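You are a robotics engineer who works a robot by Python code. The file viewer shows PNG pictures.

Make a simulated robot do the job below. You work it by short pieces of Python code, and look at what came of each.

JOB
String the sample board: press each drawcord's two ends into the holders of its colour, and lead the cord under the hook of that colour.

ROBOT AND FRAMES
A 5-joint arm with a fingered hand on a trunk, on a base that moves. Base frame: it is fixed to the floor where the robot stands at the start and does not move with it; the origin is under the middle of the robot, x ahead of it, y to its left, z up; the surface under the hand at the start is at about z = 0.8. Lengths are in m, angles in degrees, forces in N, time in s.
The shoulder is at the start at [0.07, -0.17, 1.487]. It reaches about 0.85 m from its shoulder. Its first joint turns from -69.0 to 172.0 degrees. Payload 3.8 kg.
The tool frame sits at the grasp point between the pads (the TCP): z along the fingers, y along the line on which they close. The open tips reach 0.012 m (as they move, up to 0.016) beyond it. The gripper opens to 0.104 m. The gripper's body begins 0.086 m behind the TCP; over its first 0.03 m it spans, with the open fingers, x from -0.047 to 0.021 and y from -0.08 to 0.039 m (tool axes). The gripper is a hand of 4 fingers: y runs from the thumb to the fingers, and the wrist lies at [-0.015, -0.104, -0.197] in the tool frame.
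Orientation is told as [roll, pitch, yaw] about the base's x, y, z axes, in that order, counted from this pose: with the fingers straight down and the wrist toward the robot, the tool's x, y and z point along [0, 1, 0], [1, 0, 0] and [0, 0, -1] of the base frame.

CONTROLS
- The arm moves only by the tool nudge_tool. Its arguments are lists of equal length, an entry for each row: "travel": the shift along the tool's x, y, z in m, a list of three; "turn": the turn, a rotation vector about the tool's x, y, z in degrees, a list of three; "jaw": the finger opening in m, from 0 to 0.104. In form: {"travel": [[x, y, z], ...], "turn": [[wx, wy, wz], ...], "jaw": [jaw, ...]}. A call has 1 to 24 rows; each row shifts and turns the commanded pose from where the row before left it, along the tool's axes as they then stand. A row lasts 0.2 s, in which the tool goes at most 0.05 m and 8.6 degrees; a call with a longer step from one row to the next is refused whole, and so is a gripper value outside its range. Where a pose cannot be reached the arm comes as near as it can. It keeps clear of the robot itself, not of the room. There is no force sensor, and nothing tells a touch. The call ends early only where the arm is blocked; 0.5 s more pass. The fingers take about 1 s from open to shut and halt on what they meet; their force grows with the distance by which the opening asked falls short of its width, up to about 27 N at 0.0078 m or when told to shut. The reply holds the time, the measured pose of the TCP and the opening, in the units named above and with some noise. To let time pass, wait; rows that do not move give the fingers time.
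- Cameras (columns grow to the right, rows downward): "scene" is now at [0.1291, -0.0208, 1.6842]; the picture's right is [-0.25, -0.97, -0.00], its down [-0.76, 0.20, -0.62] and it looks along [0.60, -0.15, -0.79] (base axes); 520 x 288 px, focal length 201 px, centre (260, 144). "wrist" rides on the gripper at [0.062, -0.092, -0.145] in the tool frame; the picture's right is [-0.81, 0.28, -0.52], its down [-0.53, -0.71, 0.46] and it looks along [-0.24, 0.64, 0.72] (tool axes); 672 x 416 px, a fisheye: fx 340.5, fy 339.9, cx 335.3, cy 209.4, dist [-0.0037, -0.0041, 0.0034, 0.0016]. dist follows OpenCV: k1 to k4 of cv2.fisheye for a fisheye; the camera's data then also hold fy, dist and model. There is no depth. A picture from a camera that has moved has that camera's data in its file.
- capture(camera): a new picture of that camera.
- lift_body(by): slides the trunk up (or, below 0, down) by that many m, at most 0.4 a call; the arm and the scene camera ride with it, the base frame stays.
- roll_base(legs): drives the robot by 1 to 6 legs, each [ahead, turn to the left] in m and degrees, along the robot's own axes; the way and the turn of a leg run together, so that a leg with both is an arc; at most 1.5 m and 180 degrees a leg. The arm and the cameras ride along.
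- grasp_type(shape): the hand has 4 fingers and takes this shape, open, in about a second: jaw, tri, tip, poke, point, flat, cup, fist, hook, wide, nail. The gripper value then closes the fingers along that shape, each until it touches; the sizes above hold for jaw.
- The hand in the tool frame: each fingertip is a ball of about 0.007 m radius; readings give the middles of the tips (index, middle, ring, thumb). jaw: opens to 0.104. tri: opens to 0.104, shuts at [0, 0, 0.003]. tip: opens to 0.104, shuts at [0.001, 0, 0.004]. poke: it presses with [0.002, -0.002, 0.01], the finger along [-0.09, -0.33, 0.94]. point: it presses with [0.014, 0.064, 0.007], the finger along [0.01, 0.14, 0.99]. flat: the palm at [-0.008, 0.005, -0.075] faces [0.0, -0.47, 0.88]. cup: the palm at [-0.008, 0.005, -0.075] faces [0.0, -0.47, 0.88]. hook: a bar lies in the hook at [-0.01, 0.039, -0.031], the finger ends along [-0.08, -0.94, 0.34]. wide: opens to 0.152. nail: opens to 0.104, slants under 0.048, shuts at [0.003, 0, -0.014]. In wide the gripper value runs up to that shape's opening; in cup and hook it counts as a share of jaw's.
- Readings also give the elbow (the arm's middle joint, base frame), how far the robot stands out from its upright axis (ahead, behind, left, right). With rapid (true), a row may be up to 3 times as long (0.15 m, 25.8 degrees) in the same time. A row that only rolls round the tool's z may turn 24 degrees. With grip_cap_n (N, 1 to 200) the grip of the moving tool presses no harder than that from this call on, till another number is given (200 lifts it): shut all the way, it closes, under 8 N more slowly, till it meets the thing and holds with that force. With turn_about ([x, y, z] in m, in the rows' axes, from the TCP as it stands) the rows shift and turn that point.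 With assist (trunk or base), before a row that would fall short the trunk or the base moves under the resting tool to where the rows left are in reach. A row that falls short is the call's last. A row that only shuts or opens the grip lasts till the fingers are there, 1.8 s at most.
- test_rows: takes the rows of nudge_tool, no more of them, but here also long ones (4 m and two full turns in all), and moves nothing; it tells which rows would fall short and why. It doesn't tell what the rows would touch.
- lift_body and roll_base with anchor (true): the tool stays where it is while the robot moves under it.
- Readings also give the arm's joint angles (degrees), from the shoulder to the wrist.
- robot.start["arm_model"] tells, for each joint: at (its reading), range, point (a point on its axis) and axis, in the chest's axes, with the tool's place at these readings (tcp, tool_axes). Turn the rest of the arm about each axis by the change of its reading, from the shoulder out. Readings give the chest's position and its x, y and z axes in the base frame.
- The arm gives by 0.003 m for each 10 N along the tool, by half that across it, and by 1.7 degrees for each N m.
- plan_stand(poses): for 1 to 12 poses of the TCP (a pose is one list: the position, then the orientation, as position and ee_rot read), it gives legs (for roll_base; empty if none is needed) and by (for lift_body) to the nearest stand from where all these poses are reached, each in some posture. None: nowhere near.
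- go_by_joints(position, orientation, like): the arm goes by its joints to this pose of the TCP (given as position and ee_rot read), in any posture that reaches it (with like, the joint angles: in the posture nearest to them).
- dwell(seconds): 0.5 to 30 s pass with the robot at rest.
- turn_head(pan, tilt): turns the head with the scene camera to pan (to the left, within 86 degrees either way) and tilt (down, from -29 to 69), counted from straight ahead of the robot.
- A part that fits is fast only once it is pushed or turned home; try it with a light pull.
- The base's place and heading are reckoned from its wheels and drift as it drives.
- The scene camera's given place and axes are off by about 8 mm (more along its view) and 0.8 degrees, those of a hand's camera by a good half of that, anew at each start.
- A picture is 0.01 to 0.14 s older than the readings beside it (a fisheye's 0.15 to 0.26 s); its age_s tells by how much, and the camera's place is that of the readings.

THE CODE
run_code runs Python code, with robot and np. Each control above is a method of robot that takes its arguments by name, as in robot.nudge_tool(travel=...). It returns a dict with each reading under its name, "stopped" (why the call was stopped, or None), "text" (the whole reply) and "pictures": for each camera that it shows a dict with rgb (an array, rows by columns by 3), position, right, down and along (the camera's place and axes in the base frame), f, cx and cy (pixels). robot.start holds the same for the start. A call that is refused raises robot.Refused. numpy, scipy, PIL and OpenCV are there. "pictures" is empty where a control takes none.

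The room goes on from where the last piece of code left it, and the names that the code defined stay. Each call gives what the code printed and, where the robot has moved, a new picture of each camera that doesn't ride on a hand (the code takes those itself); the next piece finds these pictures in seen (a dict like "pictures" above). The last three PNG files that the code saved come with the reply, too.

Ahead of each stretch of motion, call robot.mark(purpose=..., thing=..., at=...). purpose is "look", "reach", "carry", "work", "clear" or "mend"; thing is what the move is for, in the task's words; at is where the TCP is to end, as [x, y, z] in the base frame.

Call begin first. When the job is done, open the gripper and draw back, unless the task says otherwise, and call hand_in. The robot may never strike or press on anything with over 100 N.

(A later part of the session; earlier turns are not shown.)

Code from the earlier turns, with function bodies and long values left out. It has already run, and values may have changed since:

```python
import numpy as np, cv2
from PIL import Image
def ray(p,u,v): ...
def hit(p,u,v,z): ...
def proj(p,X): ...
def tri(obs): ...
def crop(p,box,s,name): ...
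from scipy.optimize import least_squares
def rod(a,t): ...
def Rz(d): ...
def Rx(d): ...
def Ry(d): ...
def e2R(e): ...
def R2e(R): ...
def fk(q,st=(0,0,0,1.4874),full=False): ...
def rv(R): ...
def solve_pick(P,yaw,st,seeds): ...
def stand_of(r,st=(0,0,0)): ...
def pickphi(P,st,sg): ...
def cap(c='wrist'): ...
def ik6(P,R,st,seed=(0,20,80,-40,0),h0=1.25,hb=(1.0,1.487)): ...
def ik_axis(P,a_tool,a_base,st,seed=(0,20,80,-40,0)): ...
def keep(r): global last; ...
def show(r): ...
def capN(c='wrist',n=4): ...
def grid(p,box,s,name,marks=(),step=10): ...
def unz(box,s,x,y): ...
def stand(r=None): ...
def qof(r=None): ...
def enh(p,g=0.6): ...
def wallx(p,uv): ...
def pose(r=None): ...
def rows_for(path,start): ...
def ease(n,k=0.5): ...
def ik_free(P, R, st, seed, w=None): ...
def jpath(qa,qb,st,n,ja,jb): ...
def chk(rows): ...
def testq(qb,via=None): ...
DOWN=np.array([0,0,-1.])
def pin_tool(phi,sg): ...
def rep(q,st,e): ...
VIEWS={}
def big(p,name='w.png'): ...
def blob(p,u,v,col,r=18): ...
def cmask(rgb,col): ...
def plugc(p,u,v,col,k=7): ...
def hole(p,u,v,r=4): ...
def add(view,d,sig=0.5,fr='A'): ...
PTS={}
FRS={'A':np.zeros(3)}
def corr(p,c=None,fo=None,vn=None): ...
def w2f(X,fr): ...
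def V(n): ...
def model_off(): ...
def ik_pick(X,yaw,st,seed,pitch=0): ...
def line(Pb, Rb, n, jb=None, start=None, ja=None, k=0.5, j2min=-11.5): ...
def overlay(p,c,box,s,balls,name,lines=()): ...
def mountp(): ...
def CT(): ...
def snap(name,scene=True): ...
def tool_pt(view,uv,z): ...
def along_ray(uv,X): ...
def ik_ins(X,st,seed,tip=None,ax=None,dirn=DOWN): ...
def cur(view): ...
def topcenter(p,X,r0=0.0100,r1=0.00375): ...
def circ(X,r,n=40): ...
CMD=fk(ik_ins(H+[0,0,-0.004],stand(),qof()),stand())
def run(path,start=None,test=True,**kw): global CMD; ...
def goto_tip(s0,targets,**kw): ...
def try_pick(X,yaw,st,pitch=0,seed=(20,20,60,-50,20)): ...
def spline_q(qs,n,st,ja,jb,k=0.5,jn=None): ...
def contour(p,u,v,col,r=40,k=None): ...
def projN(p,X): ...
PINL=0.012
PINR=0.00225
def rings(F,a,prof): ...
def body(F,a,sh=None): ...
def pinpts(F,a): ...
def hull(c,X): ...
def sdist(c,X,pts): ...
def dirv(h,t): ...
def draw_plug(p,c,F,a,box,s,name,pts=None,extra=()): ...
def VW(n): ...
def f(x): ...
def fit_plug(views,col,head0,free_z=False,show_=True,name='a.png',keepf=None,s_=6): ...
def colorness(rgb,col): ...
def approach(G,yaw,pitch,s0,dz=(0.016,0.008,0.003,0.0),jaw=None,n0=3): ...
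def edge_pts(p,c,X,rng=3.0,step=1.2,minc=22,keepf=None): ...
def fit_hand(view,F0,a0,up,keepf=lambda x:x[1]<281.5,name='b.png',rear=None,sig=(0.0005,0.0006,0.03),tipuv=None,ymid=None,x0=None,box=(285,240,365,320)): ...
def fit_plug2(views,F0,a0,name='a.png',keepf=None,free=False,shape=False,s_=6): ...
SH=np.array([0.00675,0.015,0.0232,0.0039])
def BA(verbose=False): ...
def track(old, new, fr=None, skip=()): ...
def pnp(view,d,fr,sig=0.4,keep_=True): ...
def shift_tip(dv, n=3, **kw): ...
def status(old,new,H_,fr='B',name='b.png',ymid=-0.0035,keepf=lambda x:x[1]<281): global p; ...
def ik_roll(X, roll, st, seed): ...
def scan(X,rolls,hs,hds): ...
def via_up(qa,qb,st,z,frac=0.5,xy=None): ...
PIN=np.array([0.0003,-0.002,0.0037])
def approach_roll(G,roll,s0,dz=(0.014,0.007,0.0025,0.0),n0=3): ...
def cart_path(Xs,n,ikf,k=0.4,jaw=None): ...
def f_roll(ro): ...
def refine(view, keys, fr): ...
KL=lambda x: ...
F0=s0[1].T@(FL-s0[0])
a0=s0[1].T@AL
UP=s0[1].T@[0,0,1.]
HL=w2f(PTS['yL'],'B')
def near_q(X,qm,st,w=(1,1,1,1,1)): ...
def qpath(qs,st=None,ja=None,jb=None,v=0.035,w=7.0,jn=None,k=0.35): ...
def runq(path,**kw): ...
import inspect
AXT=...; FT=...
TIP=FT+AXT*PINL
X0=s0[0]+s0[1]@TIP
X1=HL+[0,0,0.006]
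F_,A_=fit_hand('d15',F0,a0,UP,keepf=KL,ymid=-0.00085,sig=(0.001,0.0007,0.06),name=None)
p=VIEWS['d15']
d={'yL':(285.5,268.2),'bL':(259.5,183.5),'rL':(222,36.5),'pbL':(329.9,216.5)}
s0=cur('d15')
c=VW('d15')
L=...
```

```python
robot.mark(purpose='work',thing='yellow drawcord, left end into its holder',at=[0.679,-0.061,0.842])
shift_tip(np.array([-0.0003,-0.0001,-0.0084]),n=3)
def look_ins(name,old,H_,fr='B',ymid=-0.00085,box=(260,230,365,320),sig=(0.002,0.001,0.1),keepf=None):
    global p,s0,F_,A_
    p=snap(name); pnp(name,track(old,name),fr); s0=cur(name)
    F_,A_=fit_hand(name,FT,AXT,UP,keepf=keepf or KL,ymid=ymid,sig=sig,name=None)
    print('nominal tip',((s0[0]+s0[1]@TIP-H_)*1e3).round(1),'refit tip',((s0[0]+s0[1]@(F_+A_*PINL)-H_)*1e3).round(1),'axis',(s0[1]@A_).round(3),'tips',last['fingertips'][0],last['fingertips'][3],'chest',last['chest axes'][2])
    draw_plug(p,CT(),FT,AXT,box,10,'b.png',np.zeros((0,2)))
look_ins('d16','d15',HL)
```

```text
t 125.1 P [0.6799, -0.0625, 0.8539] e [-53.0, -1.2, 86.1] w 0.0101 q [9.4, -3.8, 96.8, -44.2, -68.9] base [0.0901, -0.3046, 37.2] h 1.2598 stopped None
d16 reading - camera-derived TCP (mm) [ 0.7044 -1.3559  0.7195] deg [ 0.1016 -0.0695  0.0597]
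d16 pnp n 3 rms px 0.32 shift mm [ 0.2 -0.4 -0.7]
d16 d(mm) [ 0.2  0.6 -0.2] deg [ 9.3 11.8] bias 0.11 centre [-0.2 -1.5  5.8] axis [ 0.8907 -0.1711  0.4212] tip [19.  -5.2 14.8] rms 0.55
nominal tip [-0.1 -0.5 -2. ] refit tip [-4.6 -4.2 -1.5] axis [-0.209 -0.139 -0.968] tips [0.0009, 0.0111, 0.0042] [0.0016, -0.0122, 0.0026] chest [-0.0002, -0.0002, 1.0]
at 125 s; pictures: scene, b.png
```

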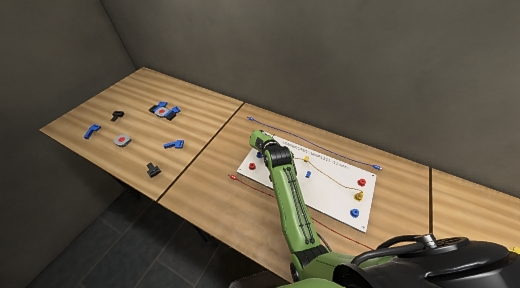

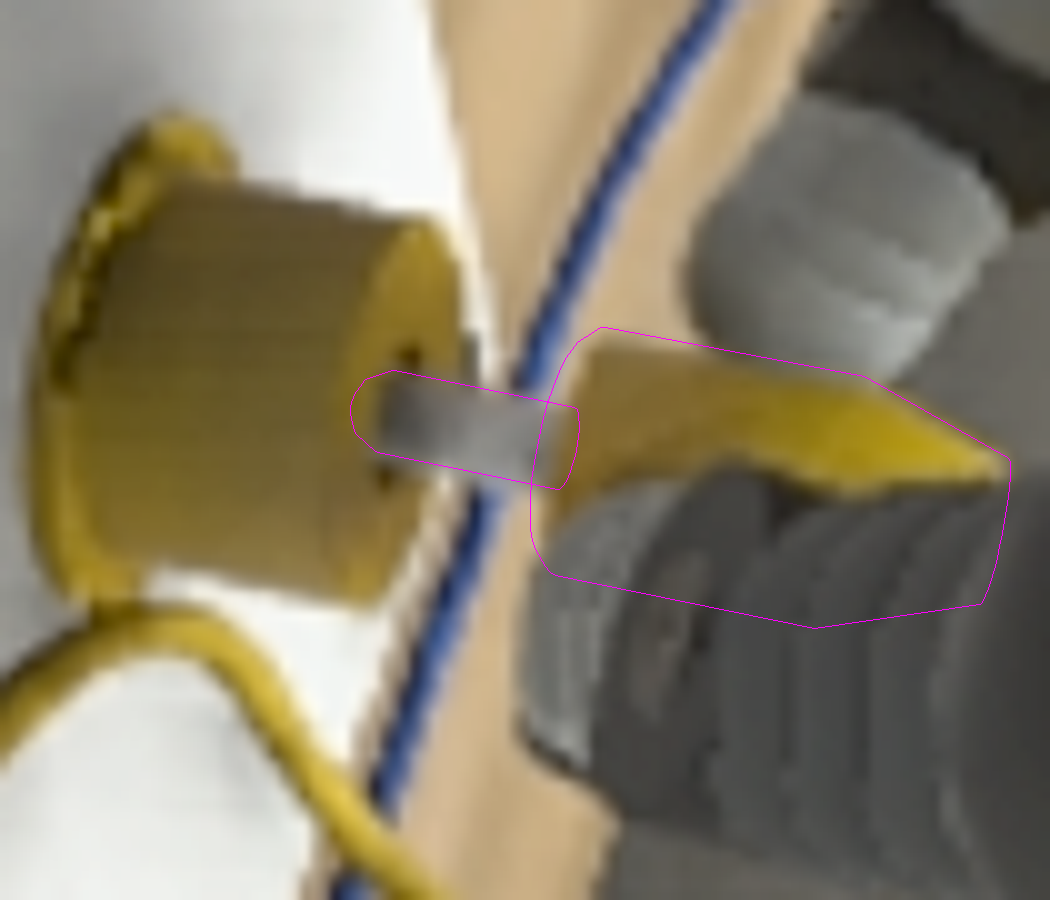

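```python
pa=VIEWS['d15']; pb=VIEWS['d16']
def avg(n=6,cam='wrist'):
    ims=[capN()['rgb'].astype(float) if cam=='wrist' else capN('scene')['rgb'].astype(float) for _ in range(n)]
    return np.mean(ims,0)
box=(285,252,335,292)
def cr(rgb,box,s,g=0.7): return np.array(Image.fromarray((255*(rgb/255.)**g).astype(np.uint8)).crop(box).resize(((box[2]-box[0])*s,(box[3]-box[1])*s),Image.BICUBIC))
c=VW('d16')
im=overlay(pb,c,box,14,[],None,[(circ(PTS['yL'],0.011),(0,255,0)),(circ(PTS['yL'],0.004),(0,255,255))])
top=np.hstack([cr(pa['rgb'],box,14),cr(pb['rgb'],box,14)])
bl=pb['rgb'][...,2].astype(float); bl=np.clip(bl*2.2,0,255).astype(np.uint8)
bot=np.hstack([np.array(im),cr(np.dstack([bl]*3),box,14,1)])
Image.fromarray(np.vstack([top,bot])).save('a.png')
```

```text
at 125 s; pictures: a.png
```

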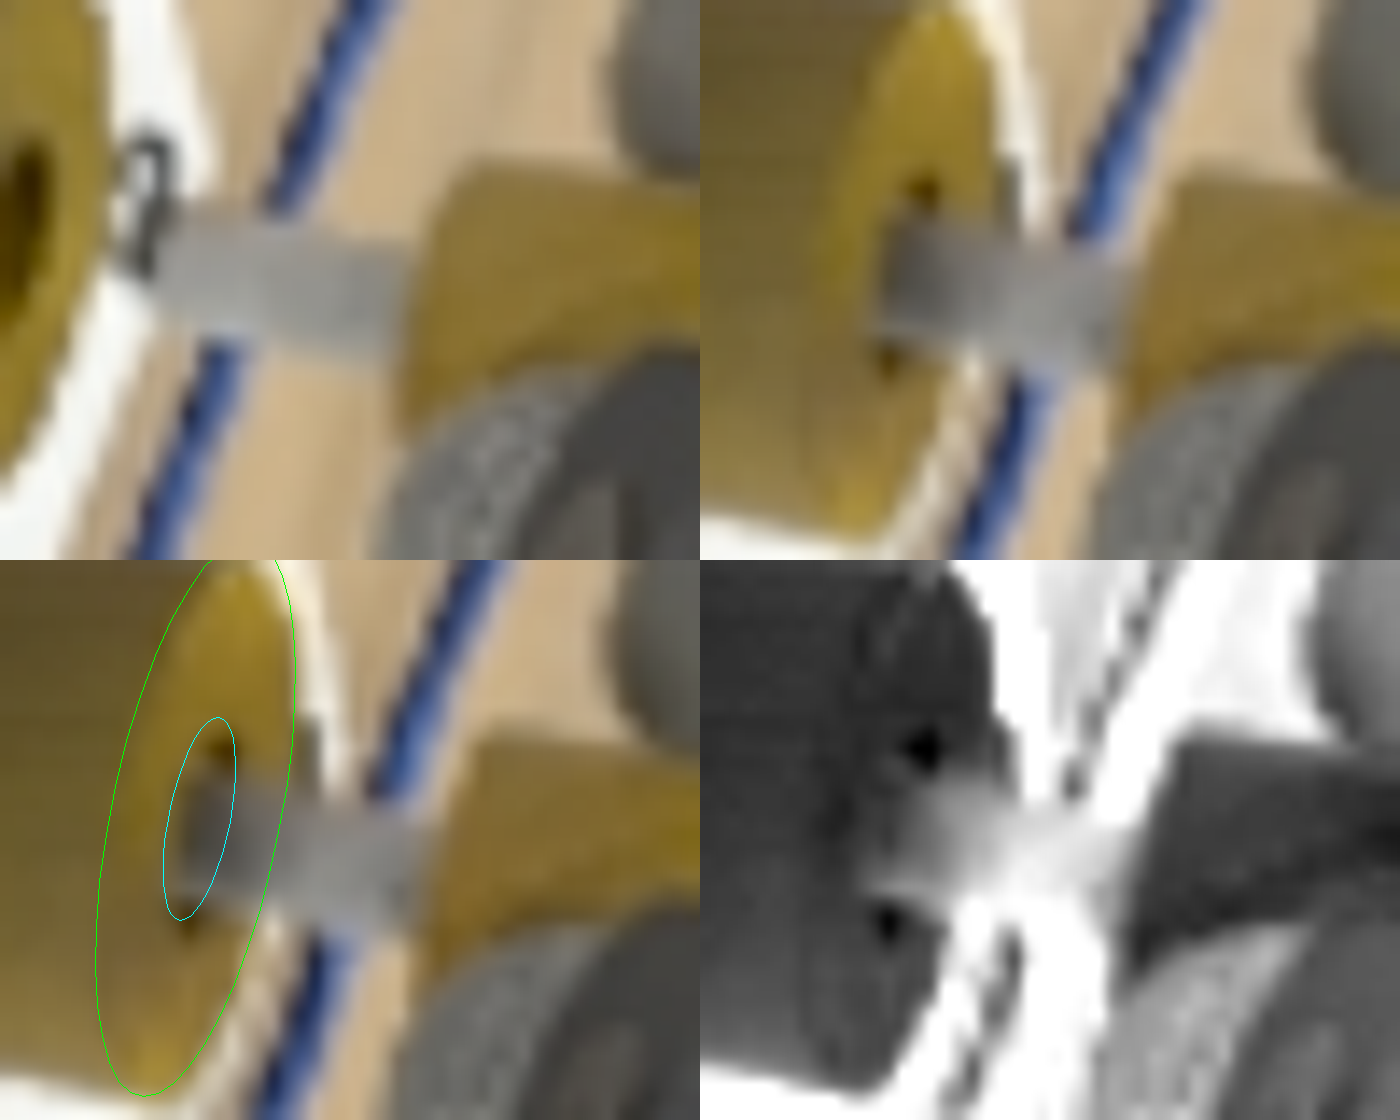

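```python
print(SH,PINL,PINR)
box=(290,256,345,286)
def lum(p): return p['rgb'].astype(float)@[0.299,0.587,0.114]
def crl(p,box,s,lo,hi):
    g=np.clip((lum(p)-lo)/(hi-lo),0,1)*255
    return np.array(Image.fromarray(g.astype(np.uint8)).crop(box).resize(((box[2]-box[0])*s,(box[3]-box[1])*s),Image.BICUBIC))
pb=snap('d16b',scene=False); pb['rgb']=capN('wrist',12)['rgb']
Image.fromarray(np.vstack([crl(pa,box,20,50,190),crl(pb,box,20,50,190)])).save('a.png')
```

```text
[0.0067 0.015  0.0232 0.0039] 0.012 0.00225
d16b reading - camera-derived TCP (mm) [ 0.7044 -1.3559  0.7195] deg [ 0.1016 -0.0695  0.0597]
at 125 s; pictures: a.png
```

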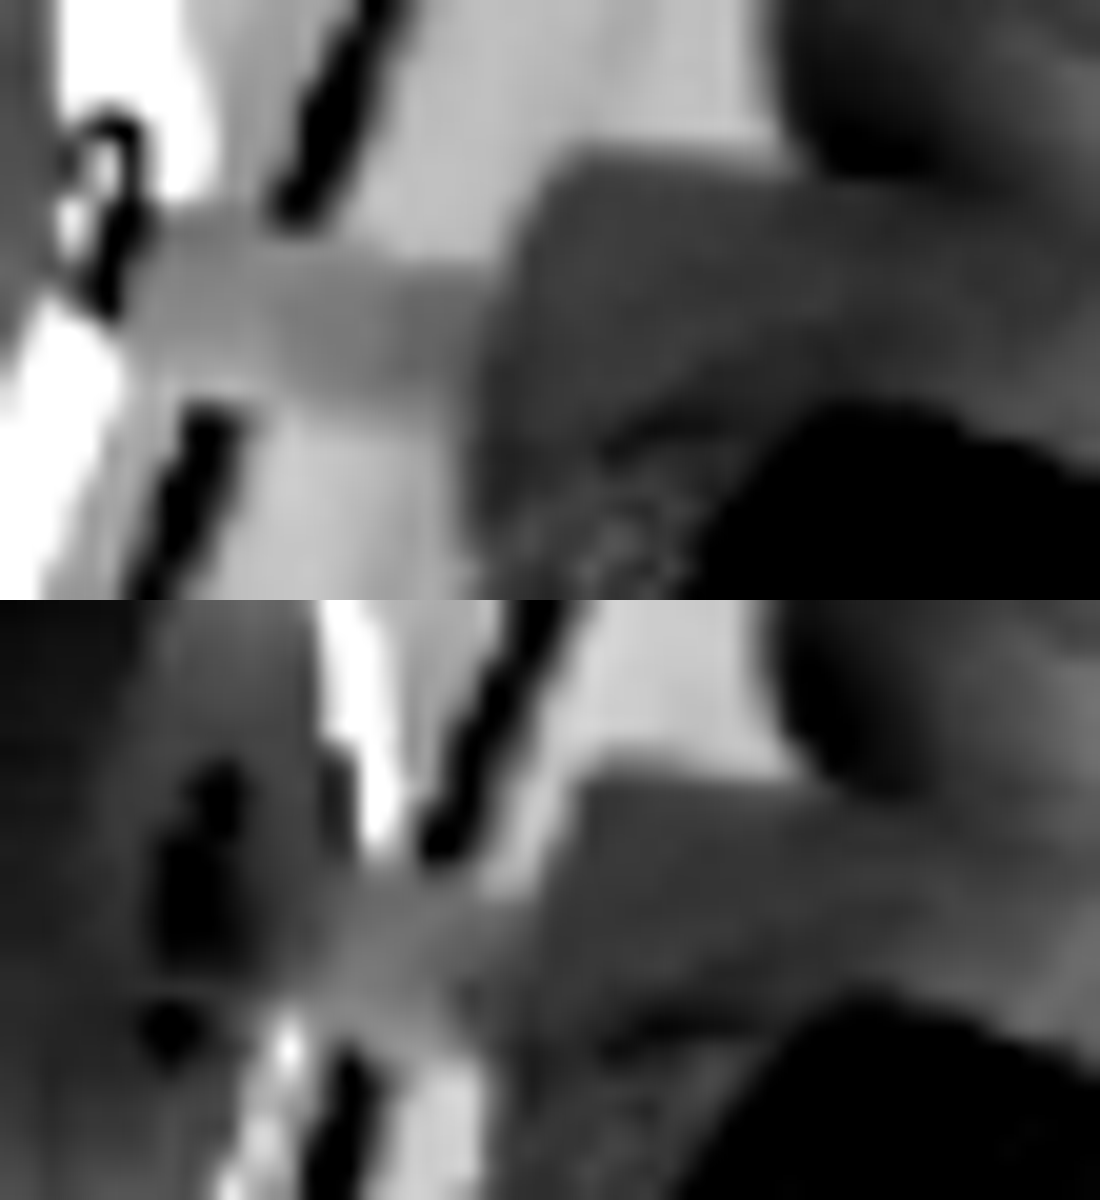

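```python
def lum_edges(p,c,X,rng=2.0,step=0.7,minc=14,keepf=None):
    Hh=hull(c,X); Hh=np.vstack([Hh,Hh[:1]]); d=np.r_[0,np.cumsum(np.linalg.norm(np.diff(Hh,axis=0),axis=1))]
    s_=np.arange(0,d[-1],step); I=lambda t:np.c_[np.interp(t%d[-1],d,Hh[:,0]),np.interp(t%d[-1],d,Hh[:,1])]
    Pt=I(s_); T=I(s_+1)-I(s_-1); T/=np.linalg.norm(T,axis=1)[:,None]; N=np.c_[T[:,1],-T[:,0]]; N*=np.sign(((Pt-Pt.mean(0))*N).sum(1))[:,None]
    im=lum(p).astype(np.float32); ts=np.arange(-rng-1,rng+1.01,0.125); out=[]
    for x,n in zip(Pt,N):
        if keepf and not keepf(x): continue
        S=x+np.outer(ts,n); Y=cv2.remap(im,S[:,0].astype(np.float32)[None],S[:,1].astype(np.float32)[None],cv2.INTER_CUBIC)[0]
        g=(Y[12:]-Y[:-12]); tg=ts[6:-6]; i=g.argmax()
        if g[i]<minc or i in(0,len(g)-1): continue
        lo=max(i-8,0); w_=np.clip(g[lo:i+9]-0.6*g[i],0,None); out.append(x+n*(w_@tg[lo:i+9])/w_.sum())
    return np.array(out)
ct=CT(); ray=FT-ct['position']; ray/=np.linalg.norm(ray)
ims=[]
for n in ['d11','d12','d15','d16b']:
    p=VIEWS[n]; F,a=(F0,a0) if n=='d11' else (FT,AXT)
    x=np.zeros(5)
    e1=np.cross(ray,a); e1/=np.linalg.norm(e1); e2=np.cross(a,e1); e2*=np.sign(e2@ray)
    def un(x):
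        a_=a+e1*x[2]+e2*x[3]; a_/=np.linalg.norm(a_); return F+a*x[0]+e1*x[1],a_
    for it in range(4):
        F_,a_=un(x); kf=(lambda u:u[0]<330 and u[1]<281.5) if n!='d11' else (lambda u:u[0]<330)
        pts=lum_edges(p,ct,body(F_,a_),keepf=kf)
        pts2=edge_pts(p,ct,body(F_,a_),2.0,keepf=lambda u:u[0]>335 and (u[1]<279 or n=='d11'))
        pts=np.vstack([pts,pts2])
        x=least_squares(lambda x:np.r_[sdist(ct,body(*un(x)),pts)-x[4],x[4]/0.15],x,x_scale=[1e-3,1e-3,.03,.03,.3],loss='soft_l1',f_scale=0.3).x
    F_,a_=un(x); print(n,'axial,lat mm',(x[:2]*1e3).round(2),'angle to face-on',np.degrees(np.arcsin(a_@ray)).round(1),'axis',a_.round(3),'bias',x[4].round(2),'rms',np.std(sdist(ct,body(F_,a_),pts)).round(2))
    ims.append(np.array(draw_plug(p,ct,F_,a_,(290,250,365,300),9,None,pts)))
print('prior angle',np.degrees(np.arcsin(a0@ray)),np.degrees(np.arcsin(AXT@ray)),'world vertical',np.degrees(np.arcsin((s0[1].T@DOWN)@ray)))
Image.fromarray(np.vstack([np.hstack(ims[:2]),np.hstack(ims[2:])])).save('a.png')
```

```text
d11 axial,lat mm [ 0.06 -0.05] angle to face-on 19.4 axis [ 0.731 -0.022  0.682] bias 0.1 rms 0.56
d12 axial,lat mm [-0.    0.34] angle to face-on 14.7 axis [ 0.784 -0.043  0.62 ] bias 0.02 rms 0.4
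d15 axial,lat mm [ 0.06 -0.21] angle to face-on 13.5 axis [ 0.801 -0.039  0.598] bias -0.0 rms 0.21
d16b axial,lat mm [-0.59 -0.49] angle to face-on 10.8 axis [ 0.832 -0.039  0.554] bias 0.01 rms 0.43
prior angle 13.896048968009485 14.380536813757944 world vertical 14.206279288997022
at 125 s; pictures: a.png
```

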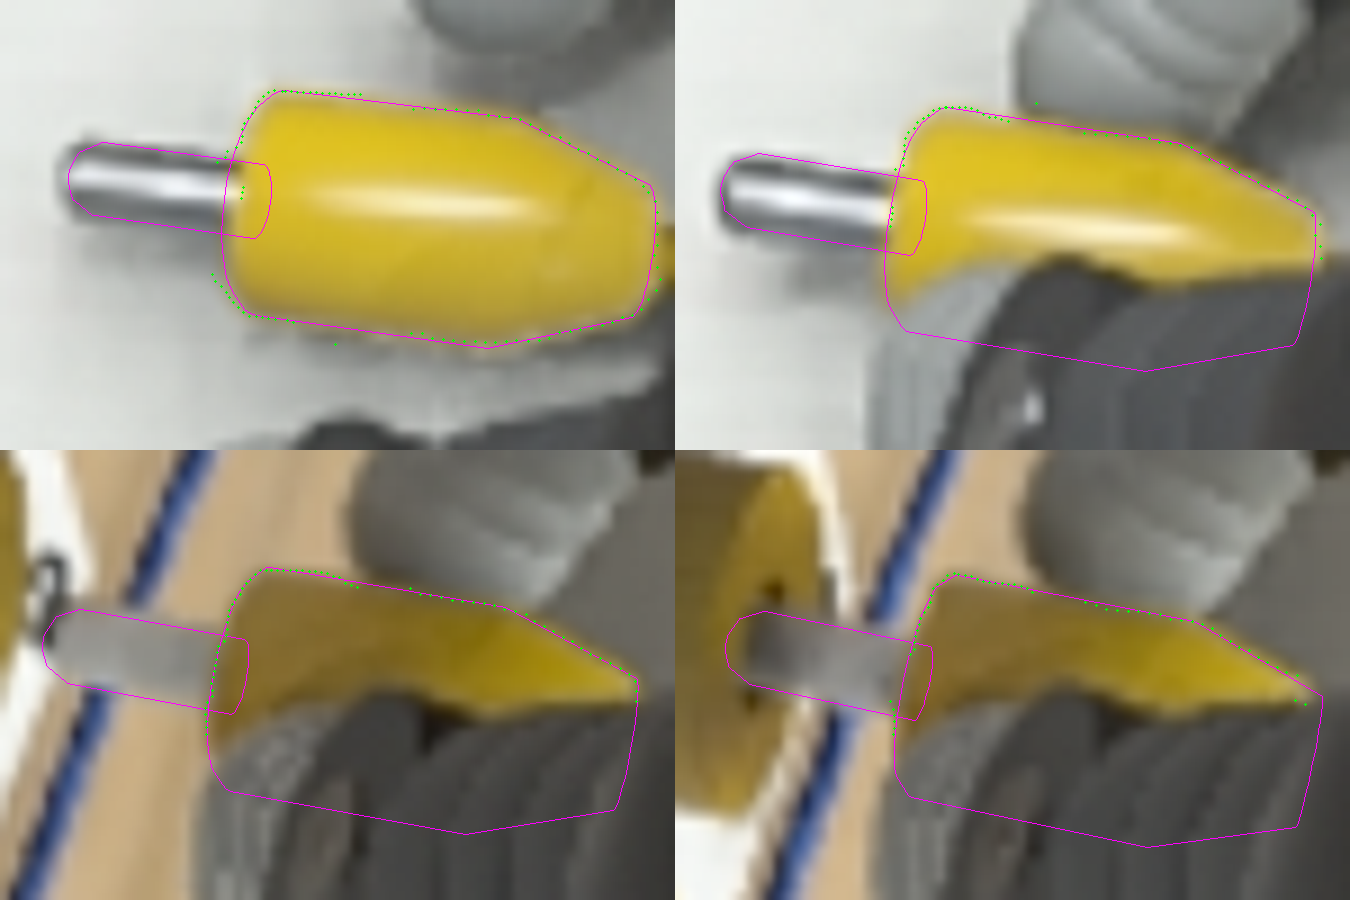

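```python
rw=s0[1]@ray; rw[2]=0; rw/=np.linalg.norm(rw); print(rw)
shift_tip(-rw*0.0006+np.array([0,-0.0002,-0.002]),n=2)
def fit_lum(n,F,a,kf=lambda u:u[0]<330 and u[1]<281.5,kf2=lambda u:u[0]>335 and u[1]<279,name='a.png',box=(270,240,365,305)):
    p=VIEWS[n]; ct=CT(); ray=F-ct['position']; ray/=np.linalg.norm(ray); x=np.zeros(5)
    e1=np.cross(ray,a); e1/=np.linalg.norm(e1); e2=np.cross(a,e1); e2*=np.sign(e2@ray)
    def un(x):
        a_=a+e1*x[2]+e2*x[3]; a_/=np.linalg.norm(a_); return F-a*0.0095+a*x[0]+e1*x[1]+a_*0.0095,a_
    for it in range(5):
        F_,a_=un(x); pts=np.vstack([lum_edges(p,ct,body(F_,a_),keepf=kf).reshape(-1,2),edge_pts(p,ct,body(F_,a_),2.0,keepf=kf2).reshape(-1,2)])
        x=least_squares(lambda x:np.r_[sdist(ct,body(*un(x)),pts)-x[4],x[4]/0.15],x,x_scale=[1e-3,1e-3,.03,.03,.3],loss='soft_l1',f_scale=0.3).x
    F_,a_=un(x); print(n,'axial,lat mm',(x[:2]*1e3).round(2),'turn lat,depth',np.degrees(x[2:4]).round(1),'axis',a_.round(3),'rms',np.std(sdist(ct,body(F_,a_),pts)).round(2))
    if name: draw_plug(p,ct,F_,a_,box,12,name,pts)
    return F_,a_
p=snap('d17'); F_,a_=fit_lum('d17',FT,AXT); print(last['fingertips'][0],last['fingertips'][3],last['chest axes'][2])
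```

```text
[0.901  0.4338 0.    ]
t 126.3 P [0.6802, -0.06, 0.8523] e [-53.0, -1.2, 86.1] w 0.01 q [9.3, -3.8, 96.6, -43.9, -68.9] base [0.0902, -0.3046, 37.2] h 1.2598 stopped None
d17 reading - camera-derived TCP (mm) [1.2538 0.8263 1.6488] deg [0.0403 0.0677 0.1747]
d17 axial,lat mm [-1.17 -0.53] turn lat,depth [ 0.  -5.7] axis [ 0.846 -0.064  0.53 ] rms 0.4
[0.0009, 0.0111, 0.0042] [0.0016, -0.0122, 0.0026] [-0.0003, -0.0002, 1.0]
at 126 s; pictures: scene, a.png
```

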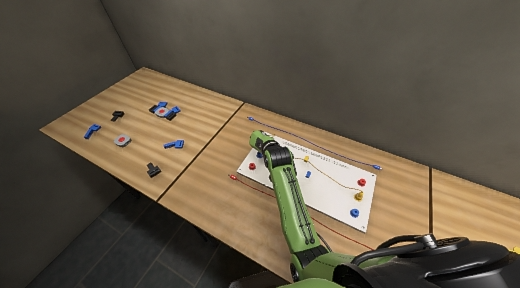

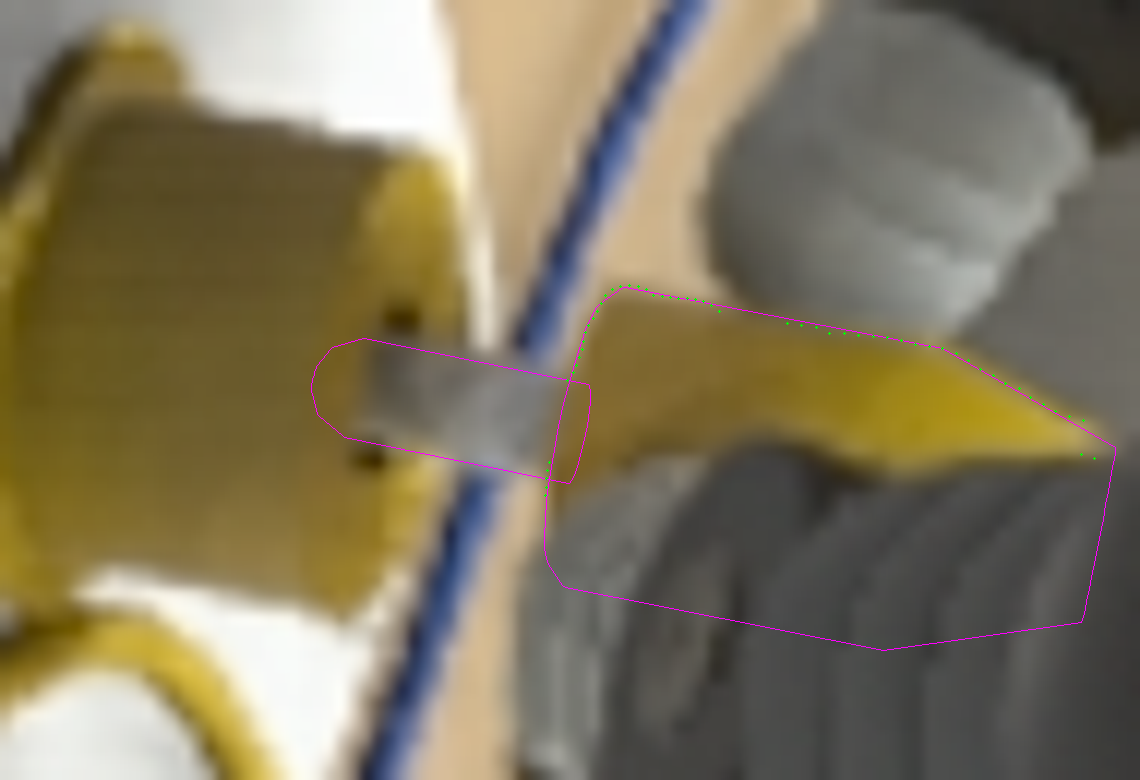

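```python
shift_tip(np.array([-rw*0.0008+[0,0,0],-rw*0.0015+[0,-0.0002,-0.001],-rw*0.0016+[0,-0.0002,-0.003]]),grip_cap_n=18)
p=snap('d18'); F_,a_=fit_lum('d18',FT,AXT); print(last['fingertips'][0],last['fingertips'][3],last['chest axes'][2])
```

```text
t 127.4 P [0.6774, -0.0631, 0.8484] e [-52.8, -1.1, 86.0] w 0.0041 q [8.8, -3.9, 96.6, -43.5, -69.0] base [0.0902, -0.3046, 37.2] h 1.2598 stopped None
d18 reading - camera-derived TCP (mm) [ 0.4776 -2.2857 -0.3682] deg [-0.0642  0.163  -0.0291]
d18 axial,lat mm [0.37 0.94] turn lat,depth [ 10.4 -15. ] axis [0.943 0.012 0.332] rms 0.5
[0.0009, 0.0111, 0.0042] [-0.0003, -0.0054, 0.0039] [-0.0001, -0.0001, 1.0]
at 127 s; pictures: scene, a.png
```

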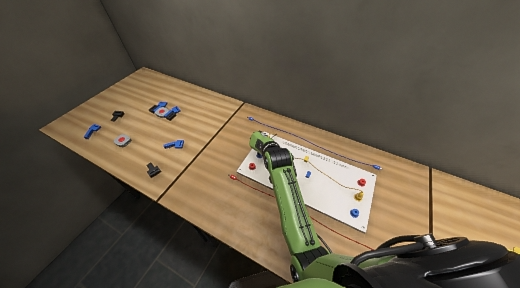

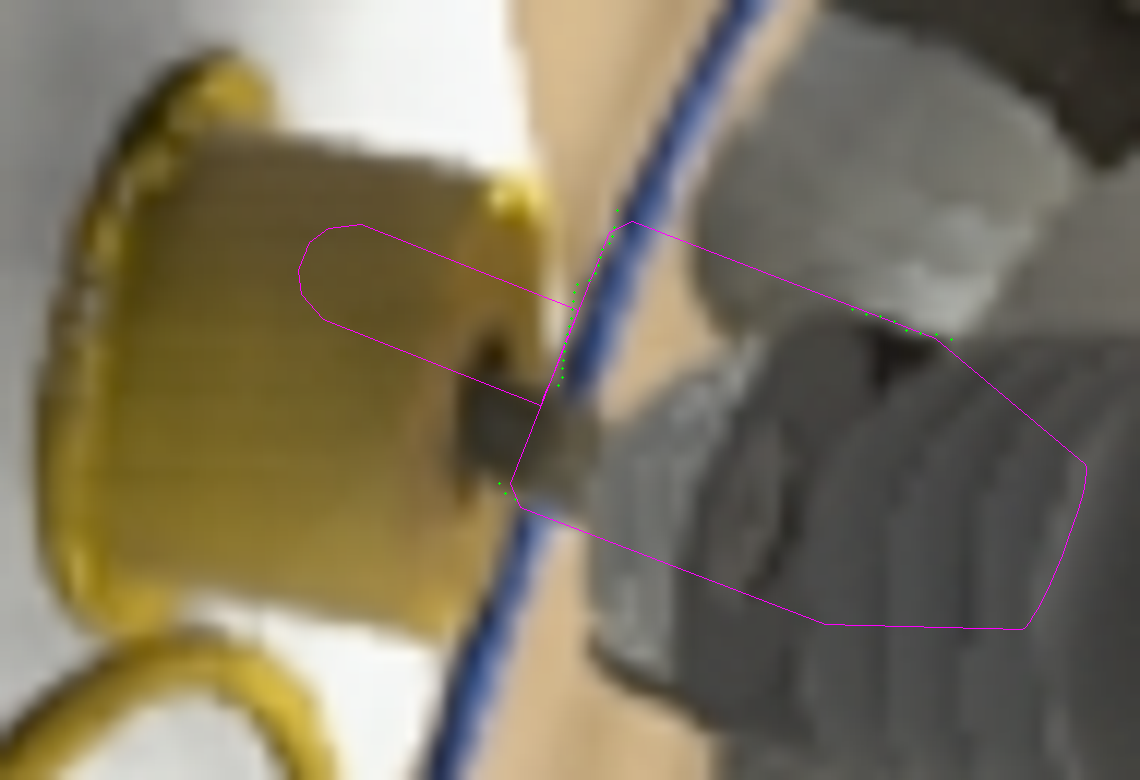

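```python
p=snap('d19'); big(p); grid(p,(255,225,385,345),9,'a.png'); grid(VIEWS['d19s'],(225,105,385,215),7,'b.png')
print(last['fingertips'],last['gripper_width'])
```

```text
d19 reading - camera-derived TCP (mm) [ 0.4776 -2.2857 -0.3682] deg [-0.0642  0.163  -0.0291]
[[0.0009, 0.0111, 0.0042], [-0.0093, -0.0034, -0.0472], [-0.025, -0.0061, -0.0549], [-0.0003, -0.0054, 0.0039]] 0.0041
at 127 s; pictures: w.png, a.png, b.png
```

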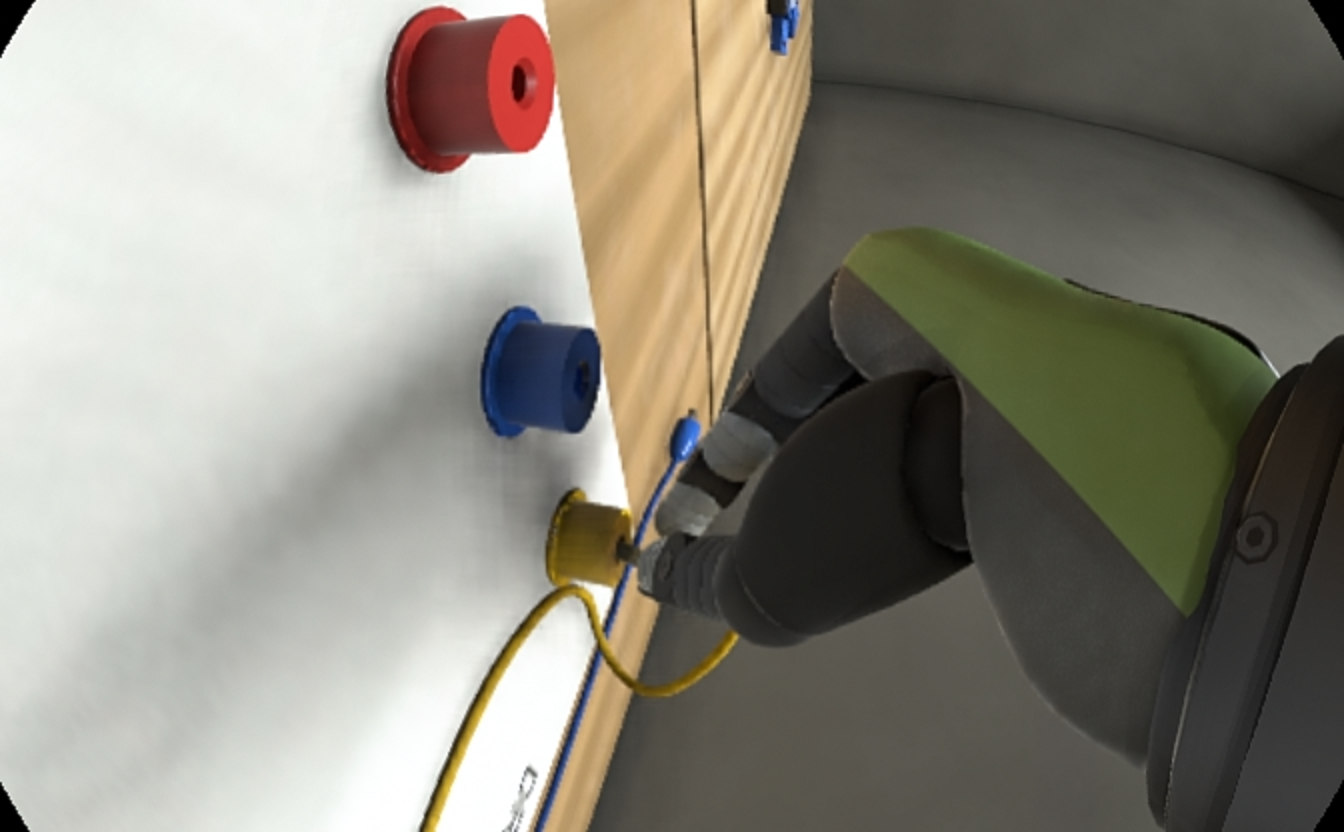

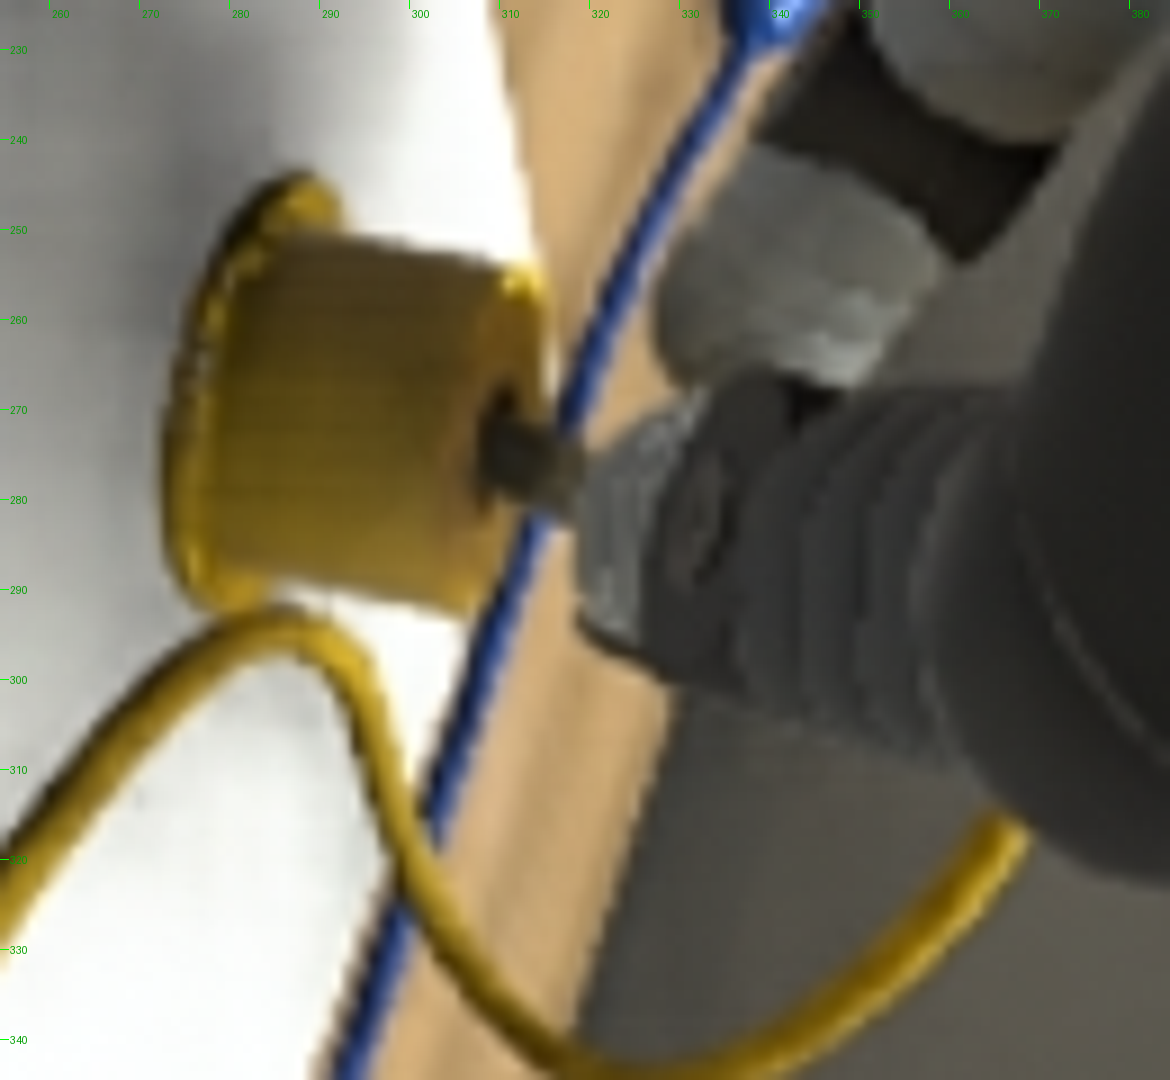

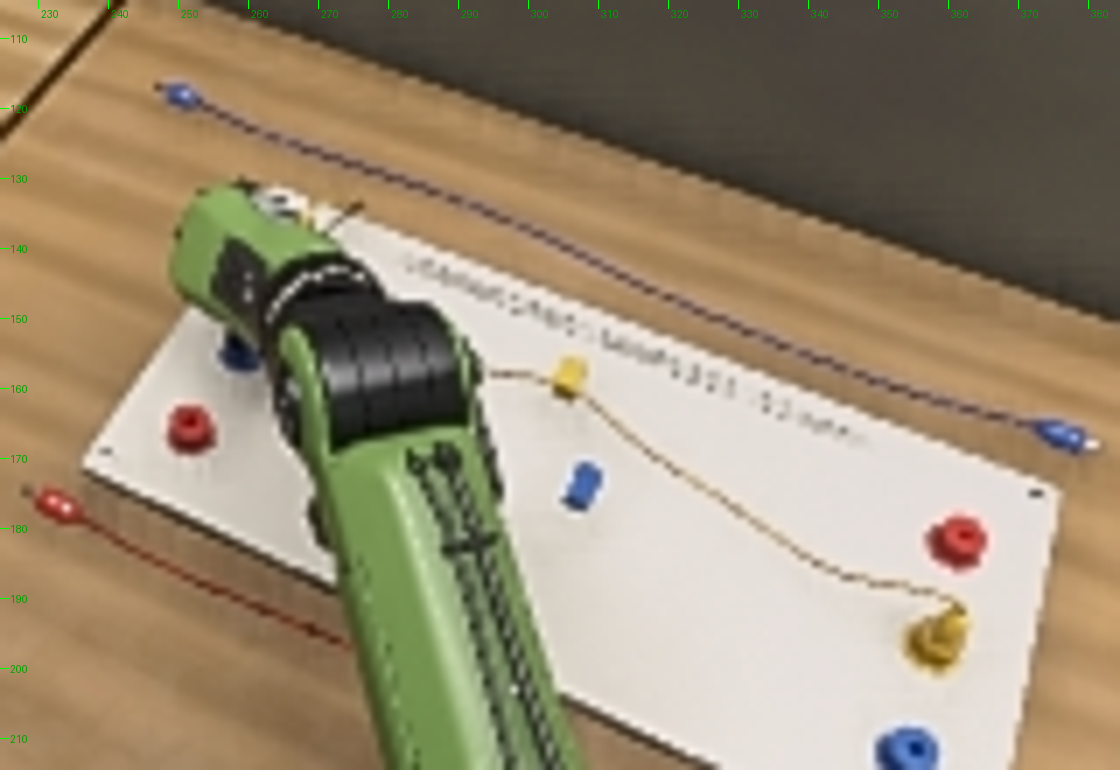

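```python
robot.mark(purpose='mend',thing='yellow drawcord, left end',at=[0.685,-0.061,0.848])
r=keep(robot.nudge_tool(travel=[[0,0,0]]*4,turn=[[0,0,0]]*4,jaw=[0.007,0.012,0.017,0.022],grip_cap_n=10)); show(r); JAW=0.022
p=snap('d20'); grid(p,(255,225,385,345),9,'a.png'); print(last['fingertips'],last['gripper_width'])
```

```text
t 128.9 P [0.6778, -0.063, 0.8484] e [-52.8, -1.1, 86.0] w 0.0239 q [8.8, -3.9, 96.6, -43.5, -69.0] base [0.0902, -0.3046, 37.2] h 1.2597 stopped None
d20 reading - camera-derived TCP (mm) [ 0.4663 -2.1791 -0.2035] deg [-0.0648  0.1754 -0.0266]
[[0.0007, 0.0168, 0.0026], [-0.0095, -0.0034, -0.0468], [-0.0255, -0.0065, -0.0558], [-0.0003, -0.0188, 0.0027]] 0.0239
at 129 s; pictures: scene, a.png
```

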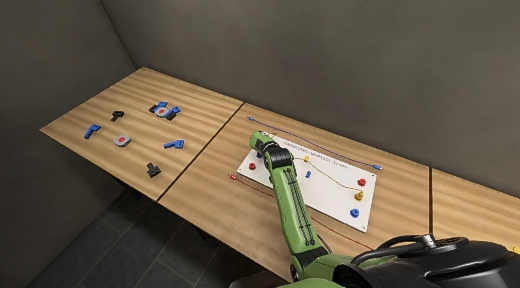

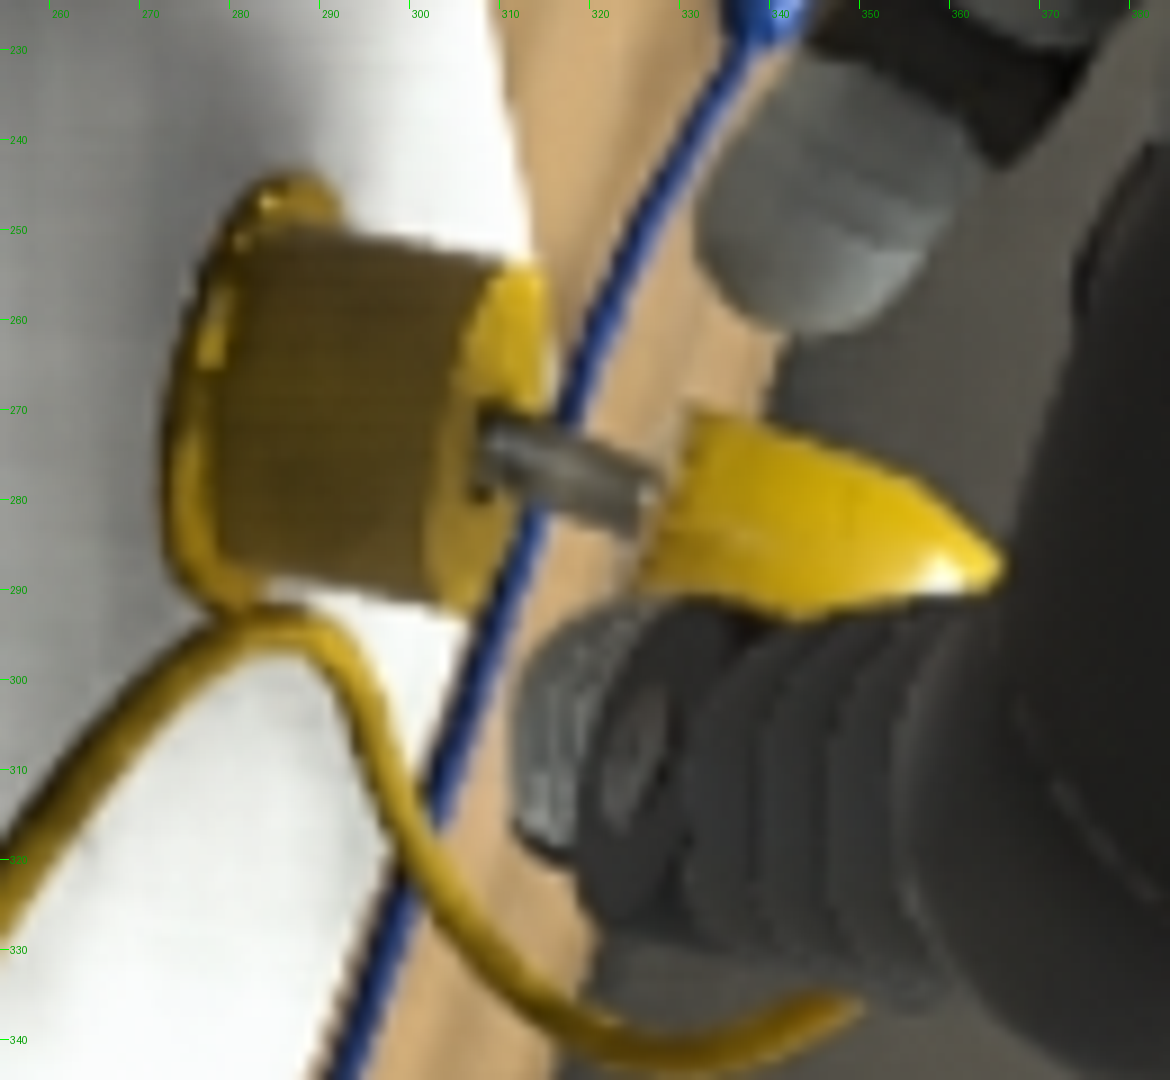

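```python
def rim_edges(p,c,X,r,keepf=None,rng=2.5,minc=18):
    return edge_pts(p,c,np.array(circ(X,r,60)),rng,minc=minc,keepf=keepf)
p=VIEWS['d20']; c0=corr(p,None,FRS['B'],None)
print({k:proj(c0,PTS[k]) for k in ['yL','bL','rL','pbL']})
d={'yL':(309.0,274.3),'rL':(262.3,41.5),'bL':(291.7,189.5)}; d['pbL']=plugc(p,342,219,'b')[0]
pnp('d20',d,'B'); c=VW('d20'); L=[]
for k in ['yL','bL','rL']:
    X=PTS[k]; L+=[(circ(X,0.011),(0,255,0)),(circ(X,0.004),(0,255,255))]
ims=[np.array(overlay(p,c,(int(d[k][0])-40,int(d[k][1])-40,int(d[k][0])+30,int(d[k][1])+40),6,[],None,L)) for k in ['yL','bL','rL']]
Image.fromarray(np.hstack(ims)).save('a.png')
def fit_standing(n,H_,depth0=0.002,a0=DOWN,keepf=None,name='b.png',box=(290,245,380,315)):
    p=VIEWS[n]; c=VW(n); x=np.r_[0,0,depth0,a0[0]/-a0[2],a0[1]/-a0[2]]
    def un(x):
        a=np.array([x[3],x[4],-1.]); a/=np.linalg.norm(a); T=H_+[x[0],x[1],0]+a*x[2]; return T-a*PINL,a
    for rng in (4,3,2,2):
        F,a=un(x); pts=edge_pts(p,c,body(F,a),rng,keepf=keepf)
        x=least_squares(lambda x:np.r_[sdist(c,body(*un(x)),pts),x[:2]/0.0005],x,x_scale=[1e-3]*3+[.03,.03],loss='soft_l1',f_scale=0.5).x
    F,a=un(x); print('offset,depth mm',(x[:3]*1e3).round(1),'axis',a.round(3),'lean',np.degrees(np.arccos(-a[2])).round(1),'rms',np.std(sdist(c,body(F,a),pts)).round(2))
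    if name: draw_plug(p,c,F,a,box,12,name,pts)
    return F,a
lat=np.cross(DOWN,rw); print(lat)
aa=DOWN-rw*0.25+np.array([-0.43,0.9,0])*0.14; aa/=np.linalg.norm(aa)
Fs,As=fit_standing('d20',PTS['yL'],0.0015,aa,keepf=lambda u:u[1]<289.5)
```

```text
{'yL': array([306.2563, 274.6385]), 'bL': array([286.8871, 191.1532]), 'rL': array([255.9782,  42.0312]), 'pbL': array([340.8928, 219.6525])}
d20 pnp n 4 rms px 0.48 shift mm [-0.6 -1.2 -1.6]
[ 0.4338 -0.901   0.    ]
offset,depth mm [-0.   0.2  1.3] axis [-0.268  0.09  -0.959] lean 16.4 rms 0.49
at 129 s; pictures: a.png, b.png
```

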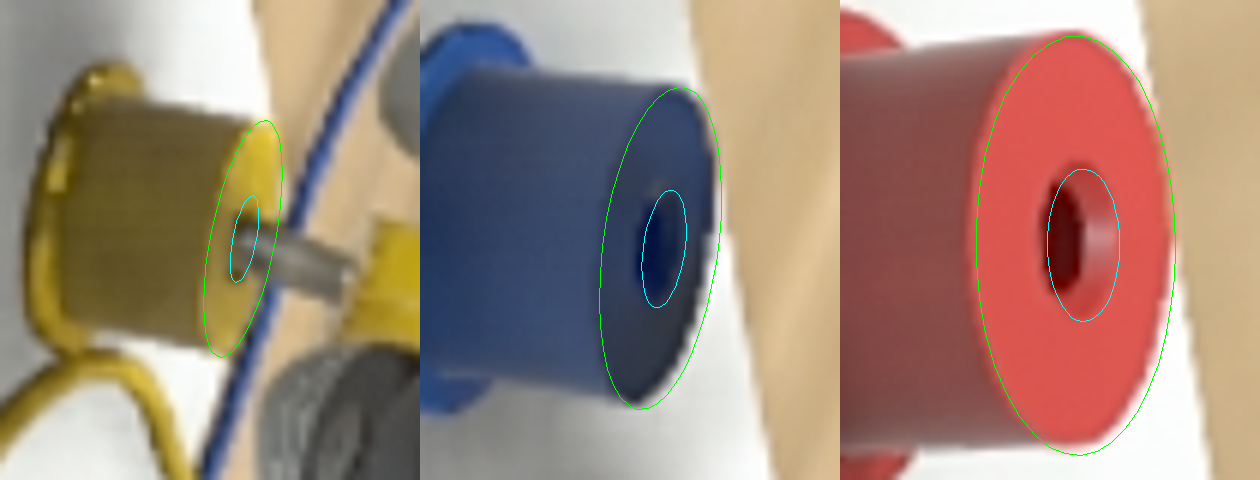

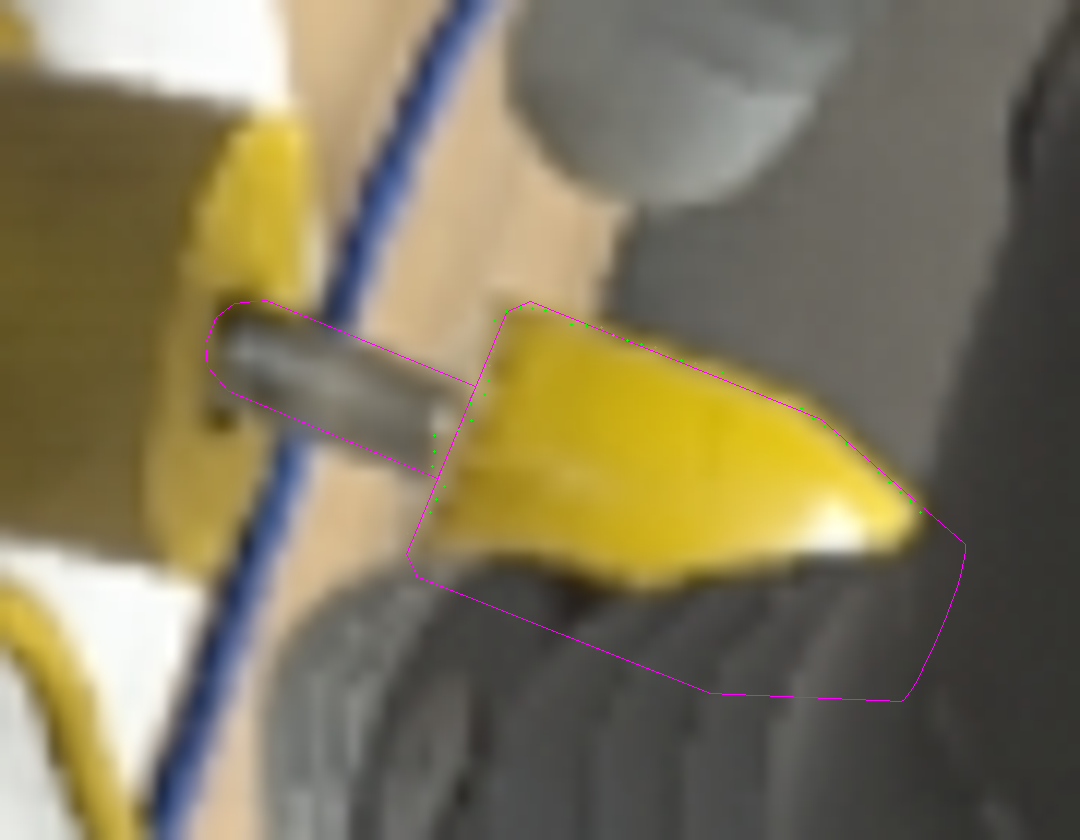

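```python
d={'yL':(308.5,274.6),'rL':(261.3,40.5),'bL':(290.9,189.2)}; d['pbL']=plugc(p,342,219,'b')[0]
pnp('d20',d,'B'); Fs,As=fit_standing('d20',PTS['yL'],0.0015,As,keepf=lambda u:u[1]<289.5)
s0=cur('d20'); P,R=s0
dB=w2f(Fs,'B')-Fs
Fw=w2f(Fs,'B')
print('front in tool',(R.T@(Fw-P)*1e3).round(1),'axis in tool',(R.T@As).round(3),'grip pt',(R.T@(Fw-As*0.0085-P)*1e3).round(1),'PIN',PIN)
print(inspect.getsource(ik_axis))
print('cmd',CMD[0],'cur',P, 'cam z',VW('d20')['position'])
for n in VIEWS:
    if not n.endswith('s') and 'tips' in VIEWS[n] and VIEWS[n]['w']<0.016: print(n,(VIEWS[n]['tips'][[0,3]]*1e3).round(1).tolist(),VIEWS[n]['Pr'].round(3))
```

```text
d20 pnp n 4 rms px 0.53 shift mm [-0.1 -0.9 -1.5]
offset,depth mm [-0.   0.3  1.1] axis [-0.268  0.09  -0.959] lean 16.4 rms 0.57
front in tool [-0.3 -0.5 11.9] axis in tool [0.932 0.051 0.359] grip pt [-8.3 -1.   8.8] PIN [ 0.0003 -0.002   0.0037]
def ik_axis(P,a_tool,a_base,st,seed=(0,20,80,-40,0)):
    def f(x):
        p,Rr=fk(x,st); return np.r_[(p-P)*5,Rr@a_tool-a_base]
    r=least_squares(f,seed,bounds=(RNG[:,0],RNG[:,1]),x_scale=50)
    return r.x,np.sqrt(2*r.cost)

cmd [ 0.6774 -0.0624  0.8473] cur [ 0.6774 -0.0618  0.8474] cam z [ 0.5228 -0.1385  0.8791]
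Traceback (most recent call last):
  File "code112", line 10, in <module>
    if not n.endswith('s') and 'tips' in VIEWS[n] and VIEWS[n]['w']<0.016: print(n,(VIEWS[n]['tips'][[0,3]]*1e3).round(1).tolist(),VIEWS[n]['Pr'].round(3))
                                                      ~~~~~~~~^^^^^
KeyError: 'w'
at 129 s; pictures: b.png
```

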